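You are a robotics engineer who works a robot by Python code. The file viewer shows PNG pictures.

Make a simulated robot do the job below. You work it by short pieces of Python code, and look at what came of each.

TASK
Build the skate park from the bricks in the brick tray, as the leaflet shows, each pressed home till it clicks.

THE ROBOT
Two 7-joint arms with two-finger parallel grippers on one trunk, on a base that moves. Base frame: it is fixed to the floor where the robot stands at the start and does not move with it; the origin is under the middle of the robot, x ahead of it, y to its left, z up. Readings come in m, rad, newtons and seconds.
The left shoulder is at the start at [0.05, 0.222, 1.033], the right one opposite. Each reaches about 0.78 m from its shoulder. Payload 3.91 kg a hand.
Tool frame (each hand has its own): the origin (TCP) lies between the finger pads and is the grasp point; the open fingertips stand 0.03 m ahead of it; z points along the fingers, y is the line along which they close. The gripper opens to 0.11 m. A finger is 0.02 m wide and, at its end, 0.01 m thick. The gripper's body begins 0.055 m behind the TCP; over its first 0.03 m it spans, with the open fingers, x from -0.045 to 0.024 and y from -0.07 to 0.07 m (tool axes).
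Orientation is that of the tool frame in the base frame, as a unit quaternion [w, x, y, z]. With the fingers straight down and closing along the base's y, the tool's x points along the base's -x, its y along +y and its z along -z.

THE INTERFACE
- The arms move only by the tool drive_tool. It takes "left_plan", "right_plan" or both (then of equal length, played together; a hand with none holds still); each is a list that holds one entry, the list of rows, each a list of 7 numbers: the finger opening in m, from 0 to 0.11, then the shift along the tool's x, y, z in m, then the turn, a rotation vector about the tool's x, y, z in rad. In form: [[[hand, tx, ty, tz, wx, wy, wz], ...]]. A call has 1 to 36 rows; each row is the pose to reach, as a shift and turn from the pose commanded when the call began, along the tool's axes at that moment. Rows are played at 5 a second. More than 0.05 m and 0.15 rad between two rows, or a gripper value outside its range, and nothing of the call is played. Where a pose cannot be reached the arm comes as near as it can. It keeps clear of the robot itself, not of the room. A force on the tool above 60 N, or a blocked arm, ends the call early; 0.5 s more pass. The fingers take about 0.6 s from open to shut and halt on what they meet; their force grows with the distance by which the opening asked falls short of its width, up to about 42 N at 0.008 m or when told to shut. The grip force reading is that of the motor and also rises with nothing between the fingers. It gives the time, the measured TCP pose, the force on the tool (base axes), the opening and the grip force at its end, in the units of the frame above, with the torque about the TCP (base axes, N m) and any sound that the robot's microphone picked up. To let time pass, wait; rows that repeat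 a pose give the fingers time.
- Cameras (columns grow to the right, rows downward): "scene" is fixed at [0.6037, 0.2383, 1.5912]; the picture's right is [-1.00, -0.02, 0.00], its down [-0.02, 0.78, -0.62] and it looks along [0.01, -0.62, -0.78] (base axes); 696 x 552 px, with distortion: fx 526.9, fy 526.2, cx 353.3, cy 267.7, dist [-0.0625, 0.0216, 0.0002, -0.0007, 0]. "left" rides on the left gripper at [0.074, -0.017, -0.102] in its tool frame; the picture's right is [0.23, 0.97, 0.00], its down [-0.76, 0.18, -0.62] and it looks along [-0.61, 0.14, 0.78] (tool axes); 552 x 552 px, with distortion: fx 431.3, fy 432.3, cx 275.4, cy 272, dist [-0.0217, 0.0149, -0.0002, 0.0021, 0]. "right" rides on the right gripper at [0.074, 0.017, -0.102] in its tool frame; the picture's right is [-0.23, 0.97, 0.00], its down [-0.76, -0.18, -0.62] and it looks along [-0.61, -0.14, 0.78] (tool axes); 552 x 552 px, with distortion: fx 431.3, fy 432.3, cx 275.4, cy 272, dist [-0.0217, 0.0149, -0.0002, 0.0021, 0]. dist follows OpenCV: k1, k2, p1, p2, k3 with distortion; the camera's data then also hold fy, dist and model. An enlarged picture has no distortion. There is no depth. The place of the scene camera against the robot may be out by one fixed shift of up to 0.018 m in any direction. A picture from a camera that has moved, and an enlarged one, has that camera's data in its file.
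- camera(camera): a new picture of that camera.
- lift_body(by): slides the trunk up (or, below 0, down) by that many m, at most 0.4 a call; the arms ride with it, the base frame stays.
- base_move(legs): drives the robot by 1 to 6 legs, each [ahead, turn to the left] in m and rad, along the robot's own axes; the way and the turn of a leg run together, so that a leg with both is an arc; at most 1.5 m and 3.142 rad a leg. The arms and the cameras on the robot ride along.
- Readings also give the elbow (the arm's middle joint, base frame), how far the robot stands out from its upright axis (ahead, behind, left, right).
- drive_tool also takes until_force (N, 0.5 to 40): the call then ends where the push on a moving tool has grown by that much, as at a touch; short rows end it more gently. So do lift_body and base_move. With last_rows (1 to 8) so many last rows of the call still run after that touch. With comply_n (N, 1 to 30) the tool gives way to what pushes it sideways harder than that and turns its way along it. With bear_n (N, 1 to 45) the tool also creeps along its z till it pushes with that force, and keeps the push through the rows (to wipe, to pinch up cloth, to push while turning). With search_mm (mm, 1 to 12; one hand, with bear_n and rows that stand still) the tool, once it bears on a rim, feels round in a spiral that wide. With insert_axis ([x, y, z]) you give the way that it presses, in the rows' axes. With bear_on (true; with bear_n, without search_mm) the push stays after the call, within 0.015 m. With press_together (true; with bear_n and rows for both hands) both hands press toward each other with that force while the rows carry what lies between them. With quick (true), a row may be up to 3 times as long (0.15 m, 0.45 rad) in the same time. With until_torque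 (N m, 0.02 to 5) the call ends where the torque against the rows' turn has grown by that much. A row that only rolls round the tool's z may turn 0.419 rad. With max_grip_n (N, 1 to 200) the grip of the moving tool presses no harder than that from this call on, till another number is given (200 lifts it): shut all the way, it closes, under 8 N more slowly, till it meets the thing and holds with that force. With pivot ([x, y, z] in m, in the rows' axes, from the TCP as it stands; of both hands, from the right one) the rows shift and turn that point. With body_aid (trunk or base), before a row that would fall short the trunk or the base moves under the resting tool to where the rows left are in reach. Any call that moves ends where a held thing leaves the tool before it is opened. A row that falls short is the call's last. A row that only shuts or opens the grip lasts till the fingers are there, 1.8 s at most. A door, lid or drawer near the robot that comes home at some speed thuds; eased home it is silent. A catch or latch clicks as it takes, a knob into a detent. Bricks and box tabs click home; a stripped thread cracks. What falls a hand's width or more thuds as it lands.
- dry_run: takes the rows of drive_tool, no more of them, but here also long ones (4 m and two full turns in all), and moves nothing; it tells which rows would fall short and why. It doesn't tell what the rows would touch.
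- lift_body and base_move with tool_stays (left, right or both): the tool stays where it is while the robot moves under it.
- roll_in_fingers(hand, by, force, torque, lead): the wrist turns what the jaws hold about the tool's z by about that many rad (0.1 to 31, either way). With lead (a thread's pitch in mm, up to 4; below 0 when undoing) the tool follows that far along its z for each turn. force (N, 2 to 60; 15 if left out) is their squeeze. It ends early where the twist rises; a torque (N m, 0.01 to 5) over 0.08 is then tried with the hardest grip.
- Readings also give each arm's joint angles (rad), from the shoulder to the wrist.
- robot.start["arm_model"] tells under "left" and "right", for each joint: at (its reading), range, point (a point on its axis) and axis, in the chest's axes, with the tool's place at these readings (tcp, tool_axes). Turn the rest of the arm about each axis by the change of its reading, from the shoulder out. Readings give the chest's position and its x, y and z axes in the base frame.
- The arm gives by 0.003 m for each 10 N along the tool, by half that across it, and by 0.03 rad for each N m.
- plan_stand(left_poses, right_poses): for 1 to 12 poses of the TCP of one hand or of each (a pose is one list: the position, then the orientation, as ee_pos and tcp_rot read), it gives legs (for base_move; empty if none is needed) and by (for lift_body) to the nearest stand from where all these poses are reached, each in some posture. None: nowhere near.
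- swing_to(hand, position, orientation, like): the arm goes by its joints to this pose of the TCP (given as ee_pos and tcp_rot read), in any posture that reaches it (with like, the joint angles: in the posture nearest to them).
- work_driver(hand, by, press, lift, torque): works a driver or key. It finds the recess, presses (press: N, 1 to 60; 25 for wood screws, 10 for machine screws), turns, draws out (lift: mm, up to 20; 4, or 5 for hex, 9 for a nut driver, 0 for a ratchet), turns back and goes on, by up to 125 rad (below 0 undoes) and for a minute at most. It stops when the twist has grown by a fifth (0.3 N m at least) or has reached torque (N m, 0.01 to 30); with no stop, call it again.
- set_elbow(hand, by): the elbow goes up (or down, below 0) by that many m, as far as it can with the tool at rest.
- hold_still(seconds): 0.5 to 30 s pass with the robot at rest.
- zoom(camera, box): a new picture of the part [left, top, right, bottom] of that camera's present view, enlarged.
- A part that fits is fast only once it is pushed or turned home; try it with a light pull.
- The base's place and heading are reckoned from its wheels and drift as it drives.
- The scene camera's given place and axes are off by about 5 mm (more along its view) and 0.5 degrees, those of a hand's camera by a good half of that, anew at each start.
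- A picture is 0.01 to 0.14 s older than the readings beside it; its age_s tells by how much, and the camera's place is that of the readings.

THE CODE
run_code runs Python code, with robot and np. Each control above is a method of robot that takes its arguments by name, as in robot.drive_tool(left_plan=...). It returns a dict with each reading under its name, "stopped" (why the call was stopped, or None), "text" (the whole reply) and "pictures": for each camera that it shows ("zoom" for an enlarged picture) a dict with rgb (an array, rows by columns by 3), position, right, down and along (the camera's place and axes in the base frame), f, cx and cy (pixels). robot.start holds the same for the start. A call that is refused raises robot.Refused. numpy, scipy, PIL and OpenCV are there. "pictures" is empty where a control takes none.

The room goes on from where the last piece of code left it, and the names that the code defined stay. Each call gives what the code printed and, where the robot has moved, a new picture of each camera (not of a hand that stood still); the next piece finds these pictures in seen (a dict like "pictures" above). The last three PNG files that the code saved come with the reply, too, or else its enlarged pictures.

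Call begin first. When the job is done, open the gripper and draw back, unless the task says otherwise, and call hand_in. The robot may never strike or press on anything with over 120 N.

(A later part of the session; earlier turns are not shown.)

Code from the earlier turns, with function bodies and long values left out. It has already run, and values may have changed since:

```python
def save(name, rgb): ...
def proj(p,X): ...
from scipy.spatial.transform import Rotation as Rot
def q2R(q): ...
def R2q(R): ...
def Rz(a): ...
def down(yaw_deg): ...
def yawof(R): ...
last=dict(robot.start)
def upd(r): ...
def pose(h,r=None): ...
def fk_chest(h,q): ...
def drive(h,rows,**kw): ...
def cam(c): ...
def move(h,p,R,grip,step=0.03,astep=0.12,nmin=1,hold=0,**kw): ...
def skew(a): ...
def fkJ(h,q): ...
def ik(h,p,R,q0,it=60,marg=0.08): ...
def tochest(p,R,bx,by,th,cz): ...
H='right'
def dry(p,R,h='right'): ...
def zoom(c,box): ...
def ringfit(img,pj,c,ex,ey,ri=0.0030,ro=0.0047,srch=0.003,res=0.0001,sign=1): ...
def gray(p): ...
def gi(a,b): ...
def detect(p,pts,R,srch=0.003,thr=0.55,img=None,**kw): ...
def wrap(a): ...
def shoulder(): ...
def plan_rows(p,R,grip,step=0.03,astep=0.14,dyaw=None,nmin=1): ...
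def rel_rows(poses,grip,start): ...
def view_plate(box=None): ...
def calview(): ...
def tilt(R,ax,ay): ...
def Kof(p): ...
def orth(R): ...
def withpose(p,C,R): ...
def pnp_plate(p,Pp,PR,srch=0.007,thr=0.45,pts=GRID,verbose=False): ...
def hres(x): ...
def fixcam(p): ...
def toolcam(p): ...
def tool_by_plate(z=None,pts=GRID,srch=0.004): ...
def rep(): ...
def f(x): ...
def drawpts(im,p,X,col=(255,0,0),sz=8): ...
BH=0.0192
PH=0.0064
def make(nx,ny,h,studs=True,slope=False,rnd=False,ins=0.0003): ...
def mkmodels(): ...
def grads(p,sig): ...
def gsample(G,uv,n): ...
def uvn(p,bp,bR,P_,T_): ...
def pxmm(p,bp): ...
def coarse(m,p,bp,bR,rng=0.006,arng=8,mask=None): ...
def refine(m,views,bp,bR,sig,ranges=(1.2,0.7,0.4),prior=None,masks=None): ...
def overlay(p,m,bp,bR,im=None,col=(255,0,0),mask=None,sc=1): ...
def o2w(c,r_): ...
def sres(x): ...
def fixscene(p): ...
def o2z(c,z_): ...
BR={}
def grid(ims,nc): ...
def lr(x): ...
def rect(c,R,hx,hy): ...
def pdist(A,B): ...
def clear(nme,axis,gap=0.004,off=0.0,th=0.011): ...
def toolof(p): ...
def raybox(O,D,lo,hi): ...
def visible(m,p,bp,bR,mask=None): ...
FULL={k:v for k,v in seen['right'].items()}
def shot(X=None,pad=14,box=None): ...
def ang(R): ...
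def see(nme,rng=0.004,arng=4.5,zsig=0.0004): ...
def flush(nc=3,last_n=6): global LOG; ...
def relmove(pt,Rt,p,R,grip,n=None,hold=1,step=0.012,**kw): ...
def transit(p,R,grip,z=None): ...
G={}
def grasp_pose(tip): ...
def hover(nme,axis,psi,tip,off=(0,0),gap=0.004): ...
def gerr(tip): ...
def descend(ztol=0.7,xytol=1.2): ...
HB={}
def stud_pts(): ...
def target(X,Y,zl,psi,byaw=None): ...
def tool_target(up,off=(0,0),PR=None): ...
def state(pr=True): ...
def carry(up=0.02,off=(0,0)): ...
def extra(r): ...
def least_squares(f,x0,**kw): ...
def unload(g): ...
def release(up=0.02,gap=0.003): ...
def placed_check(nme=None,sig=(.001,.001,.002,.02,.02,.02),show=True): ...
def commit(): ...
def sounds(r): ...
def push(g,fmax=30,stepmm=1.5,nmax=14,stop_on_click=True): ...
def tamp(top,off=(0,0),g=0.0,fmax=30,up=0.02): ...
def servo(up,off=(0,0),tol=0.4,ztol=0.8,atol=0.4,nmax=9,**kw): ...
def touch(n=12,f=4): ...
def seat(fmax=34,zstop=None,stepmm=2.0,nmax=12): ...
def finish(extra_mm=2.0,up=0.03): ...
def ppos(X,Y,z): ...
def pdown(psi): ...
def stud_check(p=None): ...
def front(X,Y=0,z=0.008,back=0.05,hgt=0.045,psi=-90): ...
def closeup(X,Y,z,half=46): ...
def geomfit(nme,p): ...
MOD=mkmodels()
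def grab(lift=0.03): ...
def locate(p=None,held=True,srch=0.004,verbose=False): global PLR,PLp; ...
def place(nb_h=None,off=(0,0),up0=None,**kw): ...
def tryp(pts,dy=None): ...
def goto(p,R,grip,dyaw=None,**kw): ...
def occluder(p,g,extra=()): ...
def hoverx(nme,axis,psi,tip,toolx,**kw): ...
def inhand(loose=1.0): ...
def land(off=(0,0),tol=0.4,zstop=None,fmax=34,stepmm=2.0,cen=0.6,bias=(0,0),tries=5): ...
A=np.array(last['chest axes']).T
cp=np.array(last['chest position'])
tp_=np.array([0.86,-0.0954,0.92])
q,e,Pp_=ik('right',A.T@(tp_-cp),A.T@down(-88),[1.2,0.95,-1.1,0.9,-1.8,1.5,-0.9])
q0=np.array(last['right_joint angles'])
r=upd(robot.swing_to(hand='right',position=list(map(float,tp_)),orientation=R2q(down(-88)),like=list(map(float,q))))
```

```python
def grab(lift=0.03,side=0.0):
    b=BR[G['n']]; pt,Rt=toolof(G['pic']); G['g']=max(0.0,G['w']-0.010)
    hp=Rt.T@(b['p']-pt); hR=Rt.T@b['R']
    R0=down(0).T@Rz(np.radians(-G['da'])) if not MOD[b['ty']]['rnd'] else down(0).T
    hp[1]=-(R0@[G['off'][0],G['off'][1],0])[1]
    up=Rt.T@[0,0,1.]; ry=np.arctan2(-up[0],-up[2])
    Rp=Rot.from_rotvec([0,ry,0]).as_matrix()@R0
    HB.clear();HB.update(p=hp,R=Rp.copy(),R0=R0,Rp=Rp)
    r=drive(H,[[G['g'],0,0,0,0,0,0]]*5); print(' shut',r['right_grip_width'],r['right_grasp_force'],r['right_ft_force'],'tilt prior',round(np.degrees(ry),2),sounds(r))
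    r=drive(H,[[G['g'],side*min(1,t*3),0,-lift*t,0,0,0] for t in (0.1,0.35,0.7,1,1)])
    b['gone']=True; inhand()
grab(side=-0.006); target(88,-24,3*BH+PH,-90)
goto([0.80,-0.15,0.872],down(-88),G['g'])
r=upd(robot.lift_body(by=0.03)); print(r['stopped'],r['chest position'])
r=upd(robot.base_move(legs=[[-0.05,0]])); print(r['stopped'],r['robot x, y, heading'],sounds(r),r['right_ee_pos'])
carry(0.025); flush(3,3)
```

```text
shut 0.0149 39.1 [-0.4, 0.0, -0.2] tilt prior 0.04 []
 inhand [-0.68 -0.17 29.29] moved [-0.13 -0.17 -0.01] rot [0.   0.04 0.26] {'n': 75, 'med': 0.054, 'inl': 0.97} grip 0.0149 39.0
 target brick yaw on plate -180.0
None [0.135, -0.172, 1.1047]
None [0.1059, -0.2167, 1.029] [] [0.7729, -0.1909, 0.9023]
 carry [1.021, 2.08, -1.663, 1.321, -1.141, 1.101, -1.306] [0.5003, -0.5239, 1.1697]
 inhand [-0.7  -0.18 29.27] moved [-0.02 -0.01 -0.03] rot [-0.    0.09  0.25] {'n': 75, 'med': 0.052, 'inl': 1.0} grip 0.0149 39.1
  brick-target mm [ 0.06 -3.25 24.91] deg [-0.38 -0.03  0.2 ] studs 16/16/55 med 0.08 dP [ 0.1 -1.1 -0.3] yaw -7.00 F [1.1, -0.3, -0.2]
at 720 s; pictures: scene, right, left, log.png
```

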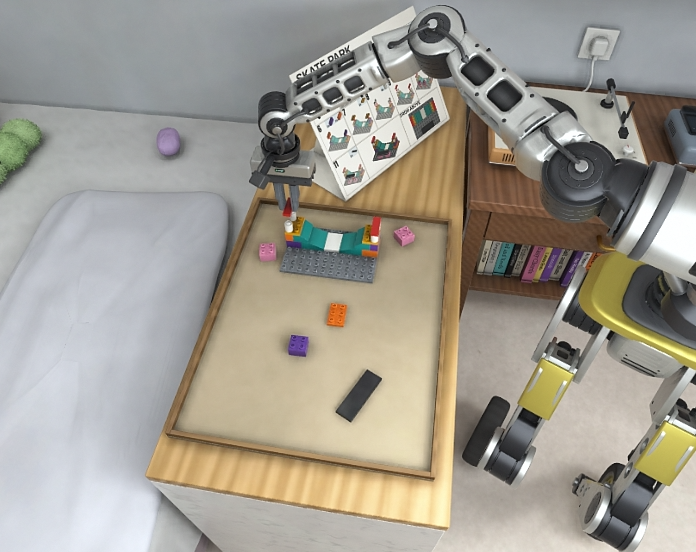

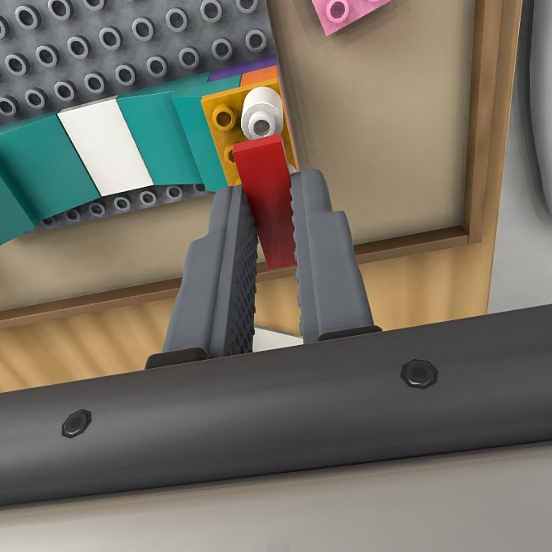

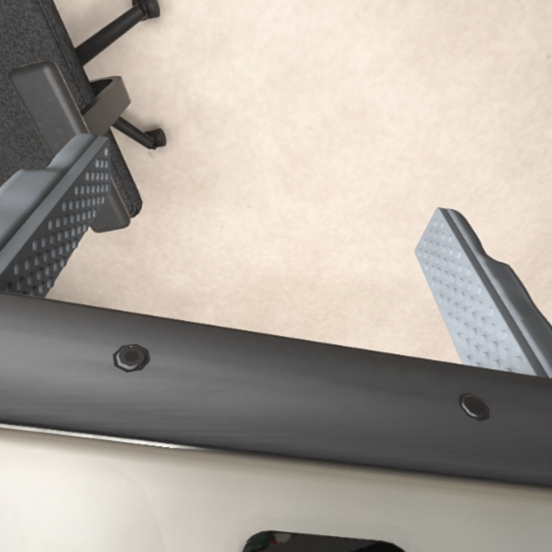

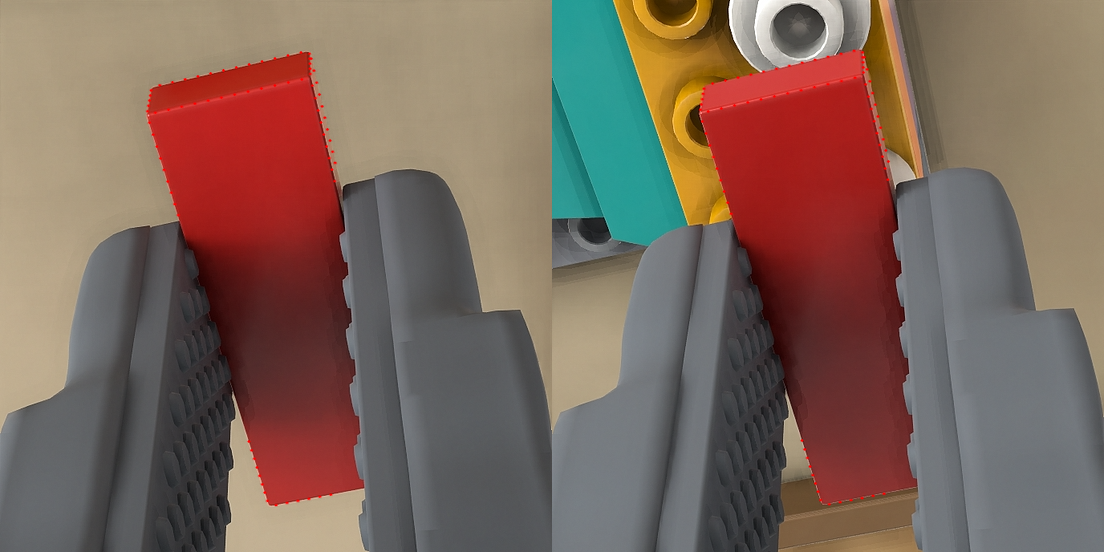

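```python
print(servo(0.010,(0.1,-0.1),tol=1.0,ztol=1.5,until_force=4))
ok=land(tol=0.45,fmax=14,stepmm=1.2,bias=(0.1,-0.15)); print(ok)
if ok: finish(1.5)
flush(3,3)
```

```text
brick-target mm [ 0.13 -0.11  9.58] deg [ 0.15  0.06 -0.28] studs 15/15/53 med 0.08 dP [ 0.4  0.9 -0.4] yaw -7.03 F [-0.3, 0.6, 0.3]
True
  brick-target mm [ 0.25 -0.95  6.19] deg [0.08 0.02 0.22] studs 15/15/53 med 0.08 dP [ 0.2  0.6 -0.1] yaw -7.02 F [-0.4, 0.0, -0.6]
  brick-target mm [-0.03  0.05  5.09] deg [0.14 0.04 0.23] studs 15/15/53 med 0.07 dP [-0.3  0.   0.8] yaw -7.00 F [-0.2, 0.0, 0.1]
STOPPED: stopped in row 9 (right hand): the force on the tool changed by as much as was asked; the commanded pose now lies on the row's line, as far along as the tool got
  brick-target mm [ 0.07 -0.19  3.02] deg [0.13 0.07 0.09] studs 15/15/53 med 0.07 dP [-0.2  0.5 -0.3] yaw -6.83 F [-0.3, -0.1, -0.3]
   seat [ 0.06 -0.19  2.98] [ 0.14 -0.    0.09] [-0.5, 0.5, 2.4] [-0.03, 0.02, 0.0] []
   seat [ 0.09 -0.18  2.04] [ 0.12 -0.07  0.07] [0.2, -0.5, 4.7] [0.01, 0.0, 0.0] []
   seat [ 0.01 -0.16  1.04] [ 0.13 -0.19  0.13] [1.2, 0.1, 4.3] [0.03, -0.08, -0.02] []
   seat [ 0.14 -0.2   0.26] [ 0.16 -0.08  0.09] [-0.1, 0.6, 7.3] [0.02, -0.02, -0.01] ['heard: click']
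True
   extra [ 0.14 -0.2   0.26] [-0.4, 0.2, 8.7] []
  unloaded [0.5, 0.0, 0.0]
  open 0.0217 []
  placed redA: off [0.26 0.35 0.95] deg [0.24 0.17 0.16] {'n': 127, 'med': 0.036, 'inl': 0.98}
at 735 s; pictures: scene, right, log.png
```

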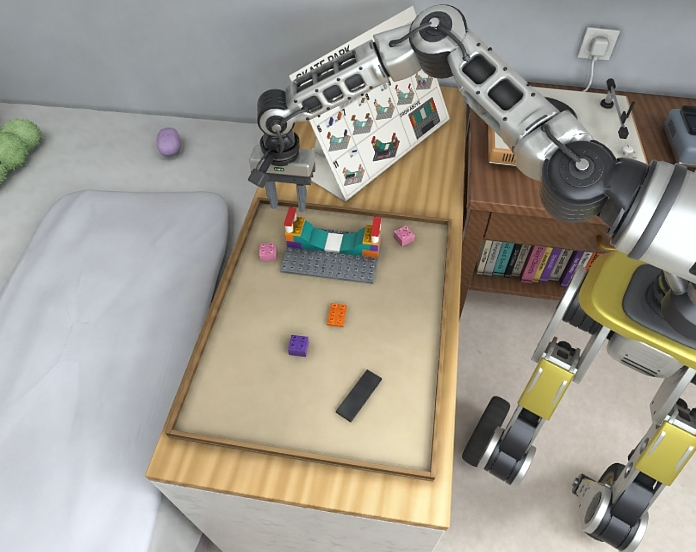

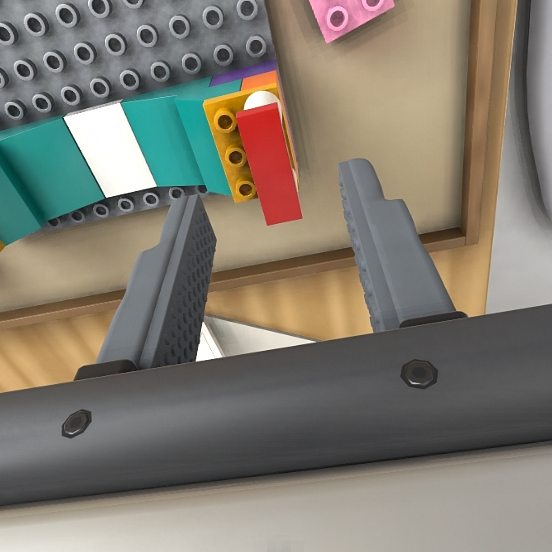

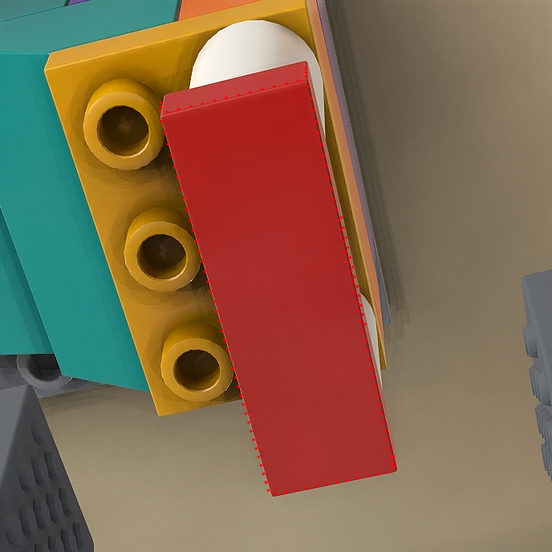

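```python
print(clear('pinkA','y'),clear('pinkB','y'))
hover('pinkA','y',-172,0.0075); assert descend(); grab(); target(32,48,0,-90)
ok=place(tol=0.5,fmax=24,stepmm=1.5,bias=(0.05,-0.15)); print(ok)
if ok: finish(); stud_check()
flush(3,3)
```

```text
[('plate', np.float64(17.2)), ('plate', np.float64(30.1))] [('plate', np.float64(53.8)), ('rim', np.float64(28.3))]
 hover [0.8049, -0.4614, 0.7943] -172.3 [0.792, 1.798, -1.623, 1.077, -0.956, 0.974, -0.031] [0.5592, -0.4705, 1.1343]
 see pinkA: d [0.6 0.3 0.4] z 0.9 yaw -172.54 {'n': 240, 'med': 0.047, 'inl': 0.95}
 see pinkA: d [ 0.6  0.2 -1.1] z -0.2 yaw -172.63 {'n': 236, 'med': 0.068, 'inl': 0.95}
  err [-0.69 -0.19 15.61] [-0.22 -0.2   0.06]
 see pinkA: d [-1.4 -0.8  0. ] z -0.2 yaw -172.48 {'n': 232, 'med': 0.062, 'inl': 0.95}
  err [-0.19 -0.24  0.35] [0.25 0.34 0.01]
 shut 0.0304 37.2 [1.0, 0.7, -0.1] tilt prior 0.34 []
 inhand [ 0.42 -0.24 35.48] moved [-0.11 -0.24  0.13] rot [0.   0.26 0.03] {'n': 184, 'med': 0.06, 'inl': 0.98} grip 0.0304 36.8
 target brick yaw on plate -89.99999999999999
 carry [0.962, 2.04, -1.724, 1.642, -1.29, 0.866, -0.944] [0.5096, -0.5163, 1.1713]
 inhand [ 0.33 -0.27 35.65] moved [-0.09 -0.03  0.18] rot [ 0.01  0.3  -0.16] {'n': 185, 'med': 0.045, 'inl': 0.98} grip 0.0304 36.9
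  brick-target mm [ 2.9  -0.77 22.92] deg [ 0.24 -0.04  0.05] studs 22/22/28 med 0.06 dP [-0.8  0.2 -0.1] yaw -7.02 F [0.2, 0.9, 0.1]
  brick-target mm [-2.86 -0.44  4.54] deg [-0.24 -0.11  0.05] studs 22/22/27 med 0.10 dP [ 0.2 -0.6 -0.4] yaw -7.01 F [0.7, -0.5, 0.6]
  brick-target mm [0.04 0.21 5.47] deg [-0.23 -0.1   0.11] studs 19/19/24 med 0.09 dP [ 0.1  0.2 -0.2] yaw -6.96 F [-0.2, 0.6, 0.2]
STOPPED: stopped in row 6 (right hand): the force on the tool changed by as much as was asked; the commanded pose now lies on the row's line, as far along as the tool got
  brick-target mm [1.36 0.69 3.98] deg [-0.16 -0.11  0.08] studs 19/19/25 med 0.08 dP [-0.2 -0.1 -0. ] yaw -6.92 F [0.5, 0.4, -0.1]
 inhand [ 0.34 -0.27 35.66] moved [0.01 0.   0.  ] rot [ 0.01  0.31 -0.12] {'n': 185, 'med': 0.045, 'inl': 0.95} grip 0.0304 36.1
  brick-target mm [1.35 0.48 7.03] deg [-0.22 -0.13  0.03] studs 21/21/27 med 0.09 dP [ 0.5 -0.3 -0. ] yaw -7.03 F [0.2, 0.0, 0.2]
  brick-target mm [ 0.4  -0.51  5.93] deg [ 0.25  0.46 -0.48] studs 20/20/26 med 0.10 dP [0.1 1.  0.6] yaw -6.95 F [-0.2, -0.1, 0.3]
  brick-target mm [-0.59  0.14  6.03] deg [ 0.24 -0.08  0.02] studs 21/21/27 med 0.08 dP [-0.  -1.5 -0.6] yaw -6.93 F [-0.2, -0.1, 0.9]
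  brick-target mm [-0.63  0.33  5.95] deg [ 0.24 -0.07  0.04] studs 21/21/26 med 0.08 dP [ 0.  0. -0.] yaw -6.93 F [0.8, 0.7, 0.1]
  brick-target mm [ 0.5  -0.38  4.79] deg [-0.22 -0.11  0.07] studs 21/21/26 med 0.06 dP [0.3 0.6 0.4] yaw -6.99 F [1.2, -0.3, -0.3]
  brick-target mm [-0.48 -0.84  5.93] deg [-0.19 -0.13  0.01] studs 21/21/26 med 0.07 dP [-0.3  0.9  0.6] yaw -6.93 F [0.2, 0.1, 0.2]
  brick-target mm [-0.87 -0.29  5.83] deg [ 0.06  0.3  -0.01] studs 22/22/28 med 0.08 dP [ 0.1 -1.8  0.2] yaw -6.93 F [0.0, -0.1, -0.6]
  brick-target mm [ 0.73 -0.48  5.88] deg [ 0.05  0.28 -0.01] studs 21/21/26 med 0.09 dP [-0.7  1.1 -0.4] yaw -6.99 F [0.1, -0.2, 0.0]
  brick-target mm [0.55 0.64 5.8 ] deg [ 0.06  0.31 -0.03] studs 20/20/25 med 0.07 dP [ 0.1 -0.2 -0.3] yaw -6.94 F [-0.2, -0.5, -0.6]
  brick-target mm [-0.1   0.17  5.78] deg [ 0.14 -0.24  0.01] studs 19/19/24 med 0.08 dP [ 0.5  0.5 -0.9] yaw -6.97 F [0.2, -1.1, -0.7]
STOPPED: stopped in row 7 (right hand): the force on the tool changed by as much as was asked; the commanded pose now lies on the row's line, as far along as the tool got
  brick-target mm [ 0.07 -0.31  2.94] deg [ 0.13 -0.23  0.  ] studs 20/20/27 med 0.06 dP [-0.3 -1.1  1.5] yaw -6.90 F [-0.7, 0.0, 0.3]
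   seat [ 0.07 -0.31  2.94] [ 0.13 -0.24  0.01] [-0.2, -1.5, 2.2] [0.02, 0.0, 0.02] []
   seat [ 0.07 -0.31  2.92] [ 0.12 -0.27 -0.  ] [-0.7, 0.4, 5.8] [-0.01, 0.03, -0.01] []
   seat [ 0.07 -0.33  2.71] [ 0.27 -0.41 -0.01] [0.7, 1.4, 7.4] [0.05, -0.01, -0.01] []
   seat [ 0.08 -0.33  1.17] [ 0.14 -0.29 -0.04] [-0.6, -0.3, 8.2] [-0.03, 0.04, 0.05] []
   seat [ 0.08 -0.31 -0.21] [-0.02 -0.31 -0.04] [-0.5, -2.6, 8.1] [-0.09, -0.02, 0.05] ['heard: click']
True
   extra [ 0.08 -0.31 -0.22] [-1.0, 0.1, 11.8] []
  unloaded [0.3, 0.2, 2.2]
  open 0.0377 []
  placed pinkA: off [ 0.21 -0.15  0.13] deg [-0.2  -0.33 -0.14] {'n': 240, 'med': 0.054, 'inl': 0.93}
  studs of pinkA dz [-0.05, 0.09, -0.05, 0.03] res [0.1, 0.0, 0.1, 0.2]
at 775 s; pictures: scene, right, log.png
```

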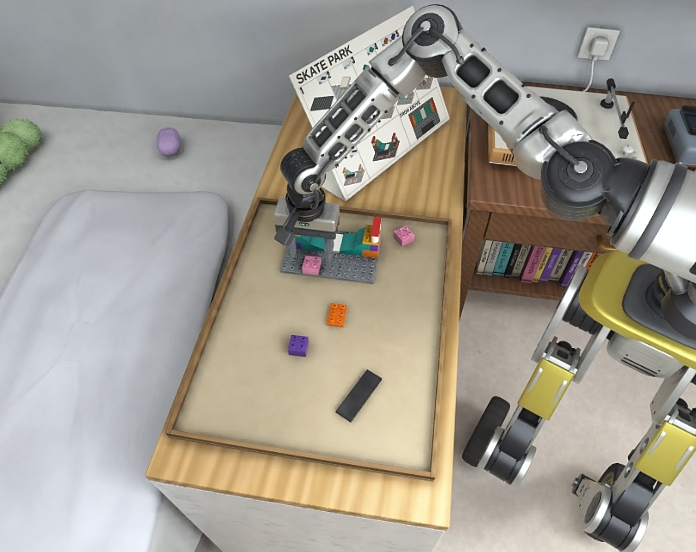

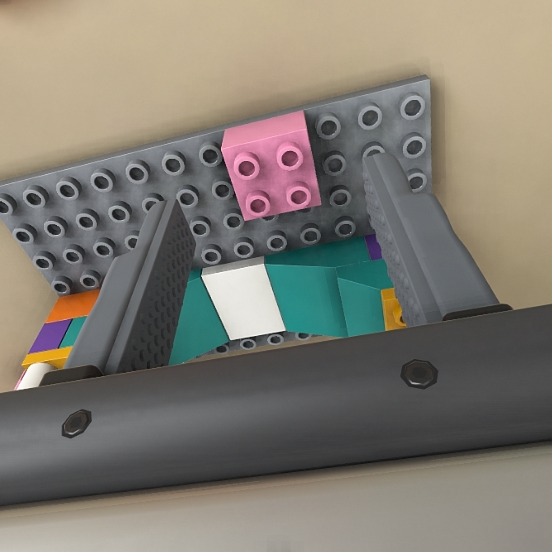

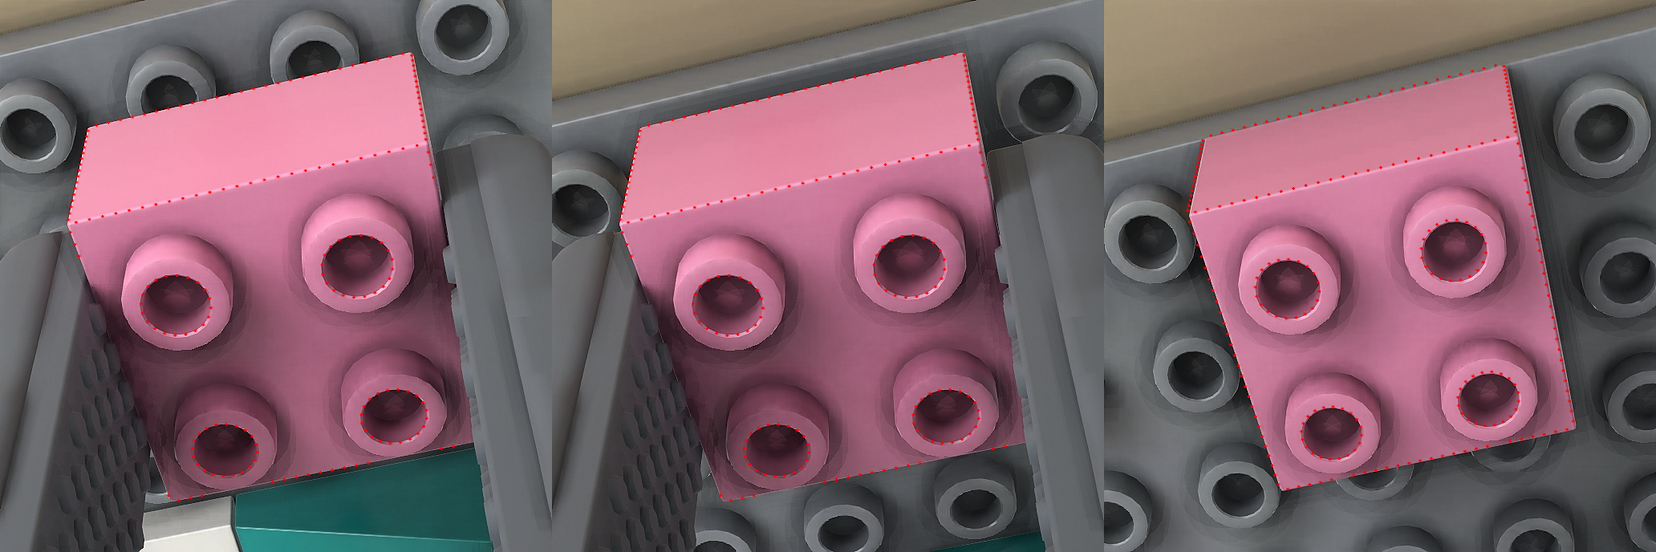

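```python
hover('pinkB','y',-147,0.0075); assert descend(); grab(); target(-32,48,0,-90)
carry(0.024); servo(0.010,(0,0),tol=1.2,ztol=1.5,until_force=4)
ok=land(tol=0.5,fmax=24,stepmm=1.5,bias=(0.05,-0.25)); print(ok)
if ok: finish(); stud_check()
flush(3,3)
```

```text
hover [0.522, -0.5156, 0.7935] -147.1 [0.443, 2.293, -2.077, 2.108, -0.415, 0.113, -1.037] [0.4802, -0.4864, 1.2677]
 see pinkB: d [ 1.3 -0.8 -0.7] z -0.2 yaw -147.03 {'n': 238, 'med': 0.048, 'inl': 0.94}
 see pinkB: d [-0.9  0.6  0.7] z 0.5 yaw -147.0 {'n': 235, 'med': 0.053, 'inl': 0.97}
  err [ 1.12 -0.43 16.72] [-0.01  0.02 -0.54]
 see pinkB: d [-0.1 -0.1  0.3] z 0.7 yaw -147.01 {'n': 233, 'med': 0.054, 'inl': 1.0}
  err [1.98 0.98 0.99] [-0.02  0.04  0.09]
 see pinkB: d [ 1.3  0.1 -1.1] z -0.3 yaw -146.97 {'n': 232, 'med': 0.056, 'inl': 0.91}
  err [-1.16  0.28  0.96] [-0.02 -0.03  0.06]
 see pinkB: d [ 0.3 -0.7  1.2] z 0.9 yaw -146.98 {'n': 232, 'med': 0.062, 'inl': 0.88}
  err [ 0.73  0.4  -0.05] [0.   0.03 0.04]
 shut 0.0305 37.8 [-0.2, -0.4, -0.1] tilt prior 0.03 []
 inhand [ 1.13 -0.2  34.71] moved [-0.12 -0.2  -0.24] rot [-0.05 -0.17  0.74] {'n': 186, 'med': 0.063, 'inl': 0.99} grip 0.0305 38.2
 target brick yaw on plate -89.99999999999999
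 carry [0.023, 2.171, -1.391, 1.937, -0.621, 0.3, -1.304] [0.5469, -0.4239, 1.2567]
 inhand [ 0.96 -0.25 34.95] moved [-0.17 -0.05  0.25] rot [-0.02 -0.09  0.76] {'n': 186, 'med': 0.057, 'inl': 1.0} grip 0.0305 37.8
  brick-target mm [-3.13 -2.38 23.85] deg [-0.16  0.18 -0.09] studs 10/10/24 med 0.06 dP [-0.5 -0.2 -1.1] yaw -6.89 F [-0.7, -0.7, 0.3]
  brick-target mm [ 0.46 -1.    9.72] deg [-0.03 -0.2   0.23] studs 11/11/24 med 0.08 dP [ 0.7 -0.5  1.3] yaw -7.00 F [-0.2, 0.3, 0.0]
  brick-target mm [-0.55  0.26  6.1 ] deg [-0.05 -0.17  0.19] studs 9/9/21 med 0.05 dP [ 1.1  1.  -0.5] yaw -7.01 F [-0.9, -0.7, -0.1]
  brick-target mm [-0.09 -0.62  6.23] deg [ 0.16  0.21 -0.1 ] studs 10/10/22 med 0.06 dP [-1.1  1.6  0.4] yaw -6.93 F [-0.5, -0.6, -0.6]
STOPPED: stopped in row 7 (right hand): the force on the tool changed by as much as was asked; the commanded pose now lies on the row's line, as far along as the tool got
  brick-target mm [ 0.08 -0.29  2.89] deg [ 0.17  0.23 -0.11] studs 11/11/24 med 0.06 dP [-1.2 -2.9  0.8] yaw -6.93 F [0.0, 0.5, 0.6]
   seat [ 0.09 -0.29  2.89] [ 0.16  0.23 -0.13] [-0.4, -0.1, 2.0] [-0.02, 0.03, -0.04] []
   seat [ 0.1  -0.3   2.87] [ 0.28  0.23 -0.09] [-0.8, 2.2, 5.1] [0.04, -0.01, -0.03] []
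   seat [ 0.1  -0.3   2.39] [ 0.29  0.21 -0.09] [-1.6, 0.7, 9.6] [0.06, -0.01, -0.03] []
   seat [ 0.1  -0.3   2.38] [ 0.29  0.21 -0.1 ] [-1.2, 1.8, 10.0] [0.04, 0.02, -0.02] []
   seat [ 0.08 -0.29  0.57] [ 0.32  0.   -0.07] [0.2, 0.7, 8.6] [0.07, -0.02, -0.02] []
   seat [ 0.07 -0.3  -0.26] [ 0.27  0.08 -0.08] [-1.3, 1.4, 12.6] [0.03, 0.02, -0.02] ['heard: click']
True
   extra [ 0.07 -0.3  -0.26] [-1.9, 0.5, 17.4] []
  unloaded [0.1, 1.0, -0.5]
  open 0.0373 []
  placed pinkB: off [ 0.18 -0.17  0.17] deg [-0.2  -0.08  0.07] {'n': 242, 'med': 0.047, 'inl': 0.94}
  studs of yelA dz [0.03] res [0.0]
  studs of pinkA dz [-0.1, -0.07] res [0.1, 0.1]
  studs of pinkB dz [0.07, 0.0, 0.03, 0.01] res [0.1, 0.1, 0.2, 0.1]
at 808 s; pictures: scene, right, log.png
```

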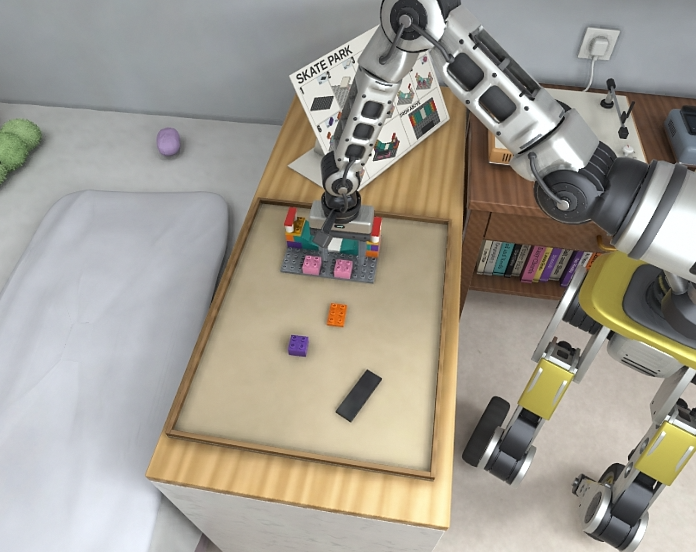

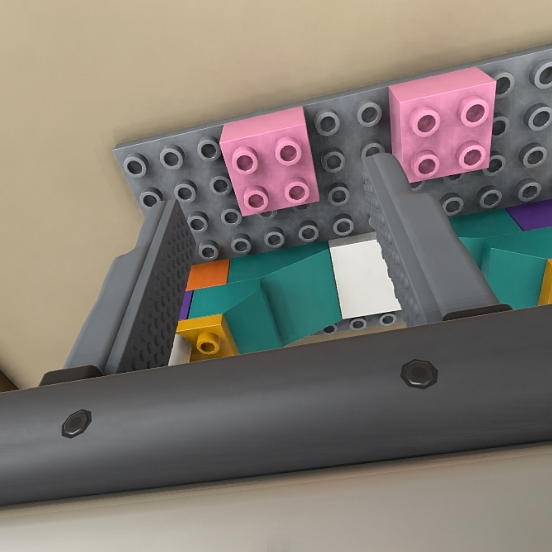

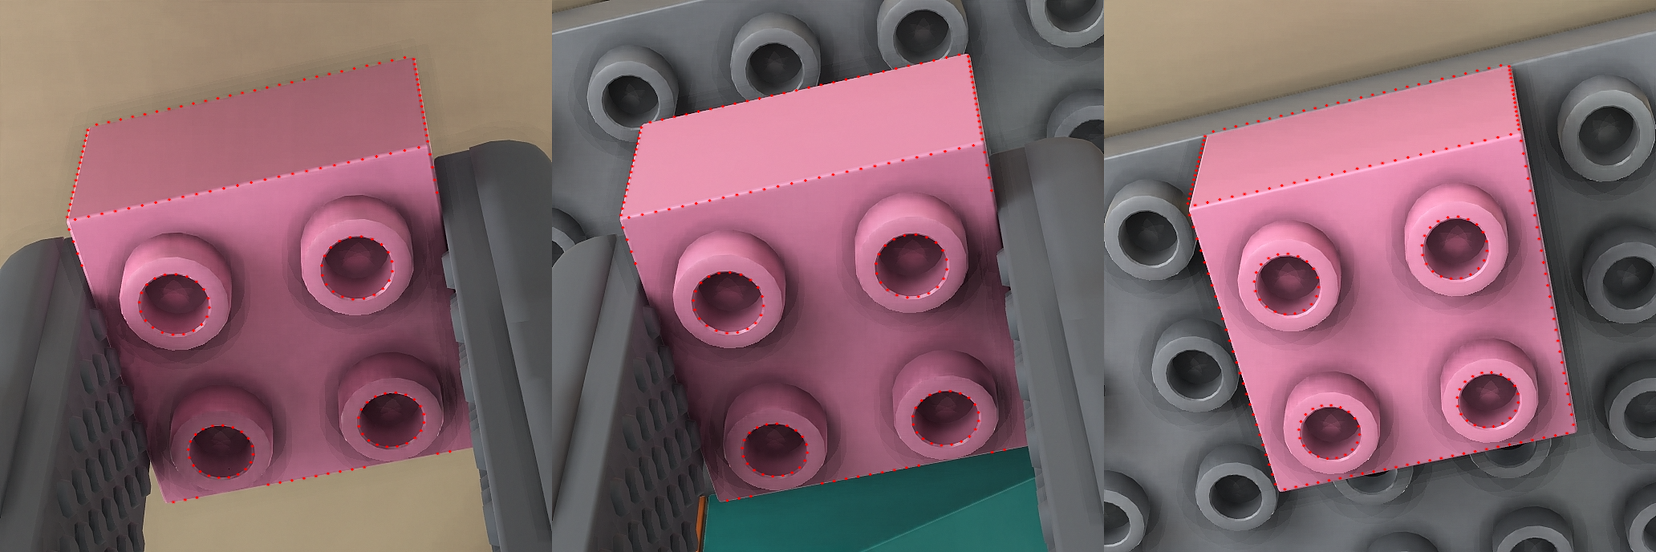

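```python
hover('black','x',-122.6,0.0014); assert descend(ztol=0.6); grab(); target(0,48,BH,-180)
flush(3,3)
```

```text
hover [0.608, -0.1498, 0.7938] -122.6 [-0.763, 2.447, -0.241, 2.051, -1.138, 0.319, 0.464] [0.5755, -0.2448, 1.2582]
 see black: d [-0.6  0.2  0.7] z 1.2 yaw 147.42 {'n': 243, 'med': 0.067, 'inl': 1.0}
 see black: d [-0.7 -0.6 -1.6] z -0.3 yaw 147.44 {'n': 245, 'med': 0.052, 'inl': 0.96}
  err [ 0.92  0.37 11.4 ] [-0.17 -0.2   0.24]
 see black: d [0.  0.5 0.4] z 0.0 yaw 147.59 {'n': 245, 'med': 0.042, 'inl': 0.95}
  err [ 0.84 -0.34 -0.22] [0.13 0.08 0.16]
 shut 0.0304 39.2 [-0.4, -0.1, 0.1] tilt prior 0.08 []
 inhand [ 1.59 -0.18 28.36] moved [ 0.21 -0.18 -0.32] rot [0.01 0.1  0.17] {'n': 173, 'med': 0.065, 'inl': 1.0} grip 0.0304 38.7
 target brick yaw on plate 89.99999999999999
at 819 s; pictures: scene, right, log.png
```

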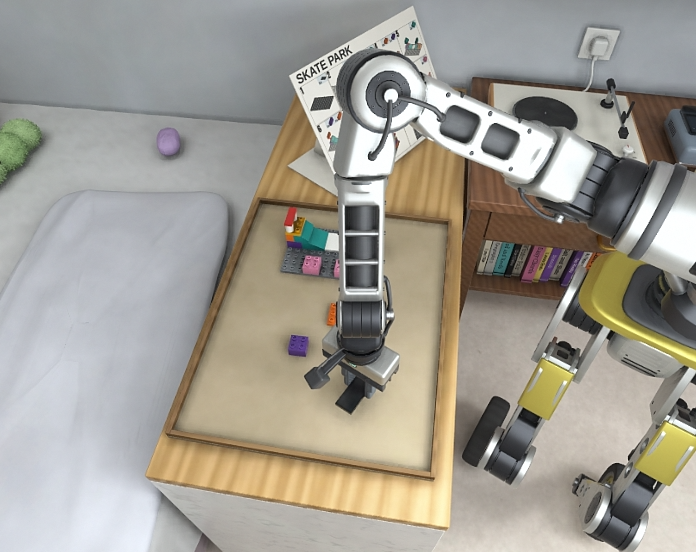

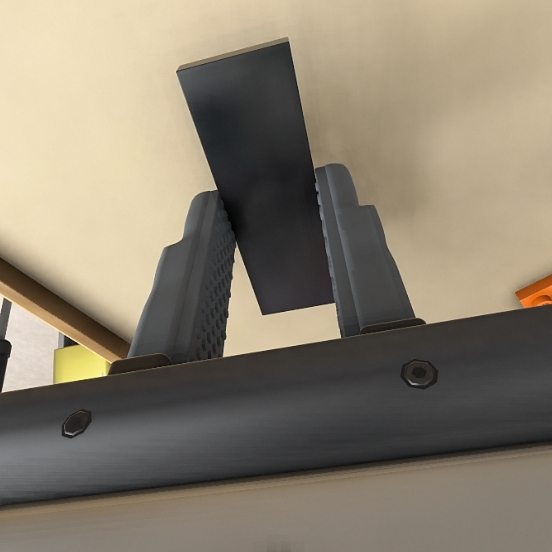

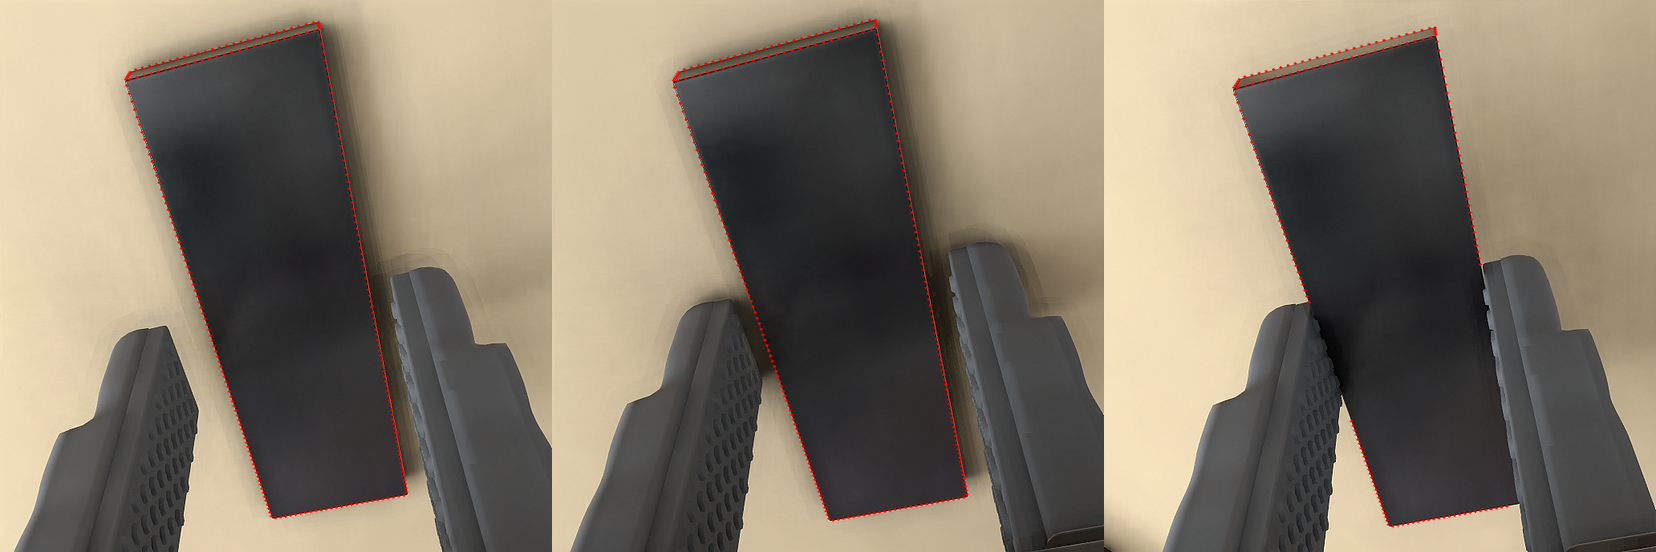

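```python
carry(0.024); servo(0.010,(0,0),tol=1.2,ztol=1.5,until_force=4)
ok=land(tol=0.5,fmax=32,stepmm=1.5,bias=(-0.1,-0.05)); print(ok)
if ok: finish()
flush(3,3)
```

```text
carry [0.204, 2.14, -1.415, 1.813, -0.798, 0.482, 0.401] [0.5349, -0.4478, 1.246]
 inhand [ 1.53 -0.25 28.48] moved [-0.06 -0.07  0.13] rot [0.   0.01 0.14] {'n': 172, 'med': 0.065, 'inl': 0.96} grip 0.0304 38.7
  brick-target mm [ 0.11 -1.6  21.14] deg [-0.14  0.21 -0.02] studs 7/7/24 med 0.13 dP [ 0.   0.5 -0.9] yaw -6.94 F [0.6, 0.7, 0.9]
  brick-target mm [-0.52  0.68  9.31] deg [-0.06 -0.31 -0.02] studs 9/9/26 med 0.06 dP [-0.8 -1.   1.9] yaw -6.99 F [0.2, 0.2, -0.6]
  brick-target mm [0.97 0.49 6.38] deg [-0.18  0.11 -0.04] studs 9/9/26 med 0.06 dP [ 0.1  1.1 -0.4] yaw -6.90 F [0.9, -0.1, -0.6]
  brick-target mm [ 0.2  -0.61  5.35] deg [-0.12  0.14 -0.03] studs 9/9/26 med 0.08 dP [ 0.9 -0.8  0.8] yaw -6.86 F [-0.6, 0.8, -0.2]
  brick-target mm [0.47 0.73 5.99] deg [ 0.3   0.24 -0.02] studs 9/9/26 med 0.07 dP [-0.2 -0.9 -1.5] yaw -6.93 F [-0.3, 0.3, -0.3]
  brick-target mm [-0.35 -1.17  5.99] deg [ 0.32  0.27 -0.06] studs 8/8/25 med 0.11 dP [-0.6  3.  -0.9] yaw -7.04 F [-0.2, -0.2, 0.5]
  brick-target mm [-0.46 -0.14  6.1 ] deg [-0.16 -0.36 -0.02] studs 9/9/26 med 0.09 dP [ 0.3 -2.3  2.5] yaw -6.95 F [-0.2, 0.2, -0.6]
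STOPPED: stopped in row 7 (right hand): the force on the tool changed by as much as was asked; the commanded pose now lies on the row's line, as far along as the tool got
  brick-target mm [-0.07 -0.05  3.46] deg [-0.02 -0.32  0.07] studs 8/8/27 med 0.07 dP [-1.   0.1 -1.6] yaw -7.10 F [0.0, -0.4, 0.0]
   seat [-0.07 -0.03  3.46] [-0.01 -0.43  0.09] [0.7, 0.0, 4.5] [-0.01, 0.04, -0.01] []
   seat [-0.09 -0.06  3.16] [ 0.09 -0.43  0.08] [0.5, 1.8, 9.2] [0.02, 0.14, 0.02] []
   seat [-0.08 -0.06  3.06] [ 0.09 -0.38  0.09] [0.1, 1.4, 11.9] [0.08, 0.16, -0.02] []
   seat [-0.08 -0.05  2.99] [-0.02 -0.42  0.08] [0.2, 0.1, 13.5] [0.03, 0.16, -0.01] []
   seat [-0.09 -0.05  2.84] [-0.05 -0.45  0.08] [-0.4, 0.7, 15.2] [0.02, 0.15, 0.03] []
   seat [-0.05 -0.01  2.32] [-0.16 -0.6   0.08] [-0.4, 0.1, 19.1] [0.02, 0.13, 0.02] []
   seat [-0.06 -0.03  1.96] [-0.17 -0.68  0.07] [-2.1, 0.1, 21.4] [0.0, 0.07, 0.0] []
   seat [-0.04 -0.03  0.33] [-0.13 -0.7   0.08] [-1.0, 0.6, 20.0] [0.03, 0.14, -0.03] []
   seat [-0.04 -0.04  0.15] [-0.1  -0.47  0.08] [-3.3, -0.4, 23.8] [0.06, 0.16, -0.01] []
   seat [-0.02 -0.04 -0.23] [-0.06 -0.55  0.08] [-1.9, 0.4, 25.6] [0.05, 0.16, -0.04] ['heard: click']
True
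   extra [-0.01 -0.04 -0.35] [-4.9, -0.2, 28.6] []
  unloaded [0.1, -0.7, 3.2]
  open 0.0378 []
  placed black: off [ 0.32 -0.26  0.96] deg [ 0.47 -0.62 -0.02] {'n': 245, 'med': 0.086, 'inl': 0.97}
at 848 s; pictures: scene, right, log.png
```

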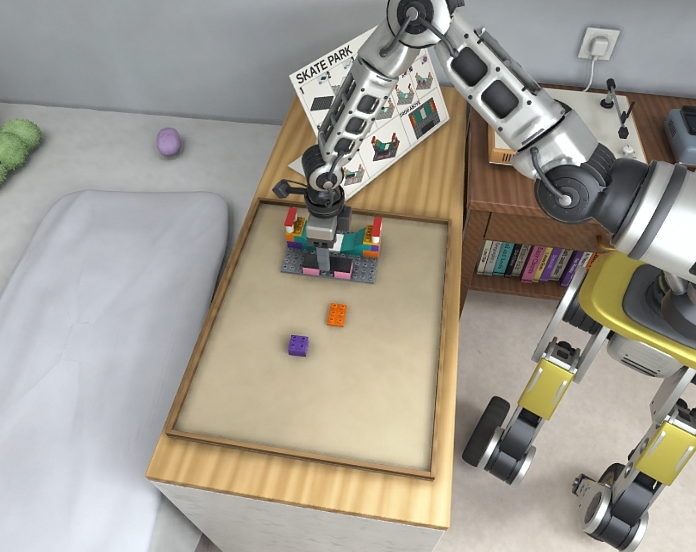

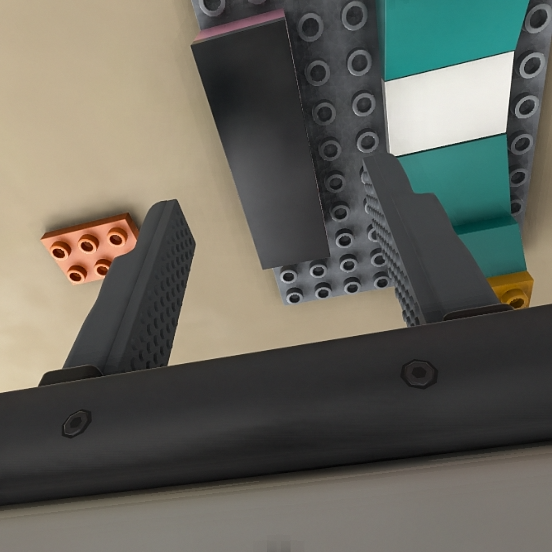

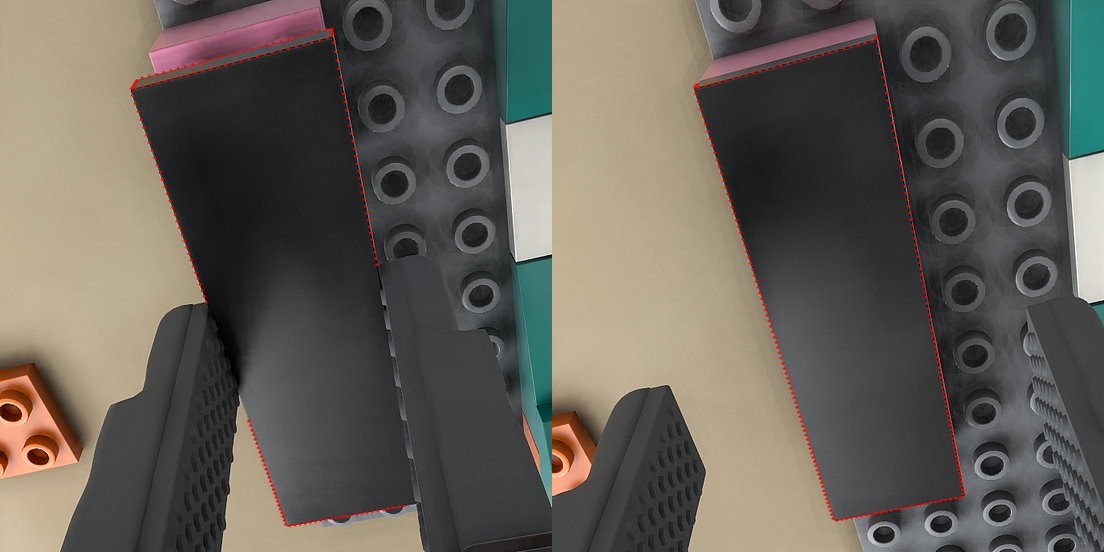

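```python
def lowview(X,Y,z,dist=0.07,hgt=0.035,tl=30,psi=-90):
    R=tilt(pdown(psi),0,-tl); R_=pdown(psi)
    p=ppos(X,Y,z)+R_@[dist,0,0]+[0,0,hgt]
    r=goto(p,R,0.11,hold=1); return r
def look(X,Y,z,half=46):
    pt,Rt=pose(H); uv=proj(toolcam(FULL),(ppos(X,Y,z)-pt)@Rt)[0]; uv=np.clip(uv,half,552-half)
    return np.rot90(zoom('right',[uv[0]-half,uv[1]-half,uv[0]+half,uv[1]+half])['rgb'],2)
p0,R0=pose(H); goto([p0[0],p0[1],0.872],R0,0.062,dyaw=0)
goto(ppos(0,130,0.13),pdown(-90),0.11)
lowview(0,64,0.02,dist=0.06,hgt=0.045)
save('a.png',grid([look(X,64,0.016,50) for X in (34,-34)],2))
print(last['right_joint angles'])
```

```text
[-0.019, 1.82, -0.719, 1.778, -1.611, 1.307, -0.271]
at 854 s; pictures: scene, right, a.png
```

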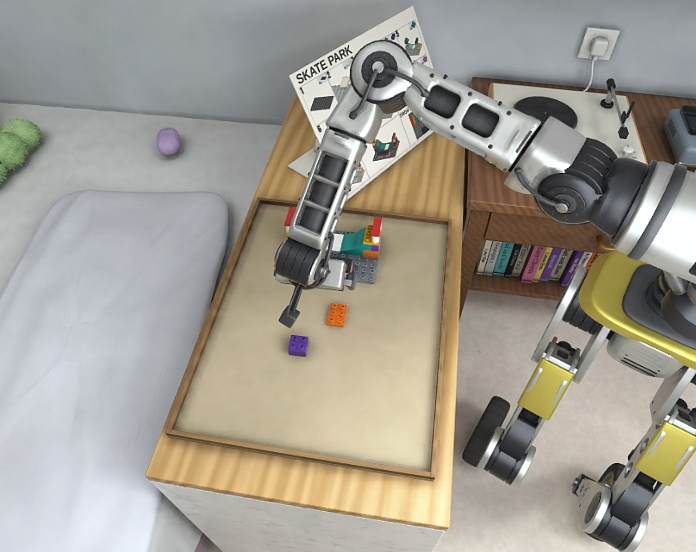

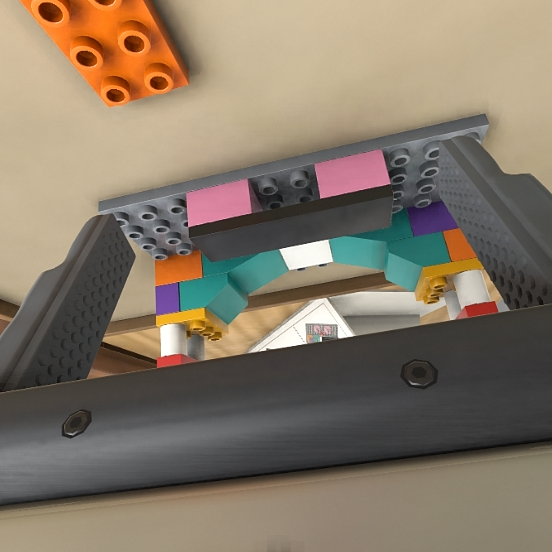

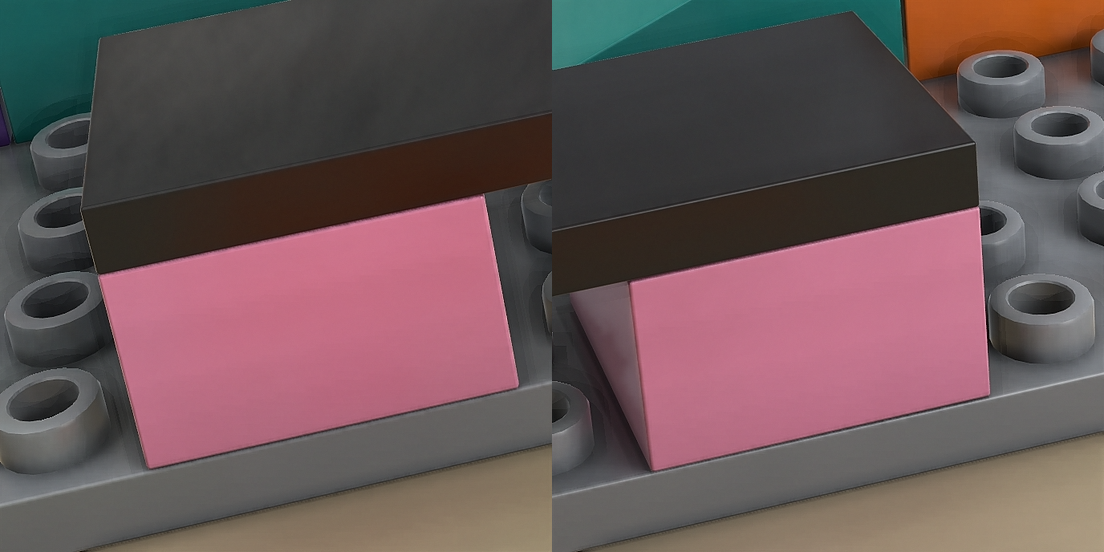

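```python
ims=[]
for X in (75,-75):
    lowview(X,0,0.045,dist=0.085,hgt=0.05,tl=30)
    ims+= [look(X*1.1,-4,0.055,50),look(X*0.95,0,0.02,56)]
    if X>0:
        lowview(0,0,0.045,dist=0.085,hgt=0.05,tl=30); mid=[look(18,0,0.005,46),look(-18,0,0.005,46)]
save('a.png',grid([ims[0],mid[0],ims[2],ims[1],mid[1],ims[3]],3))
```

```text
at 858 s; pictures: scene, right, a.png
```

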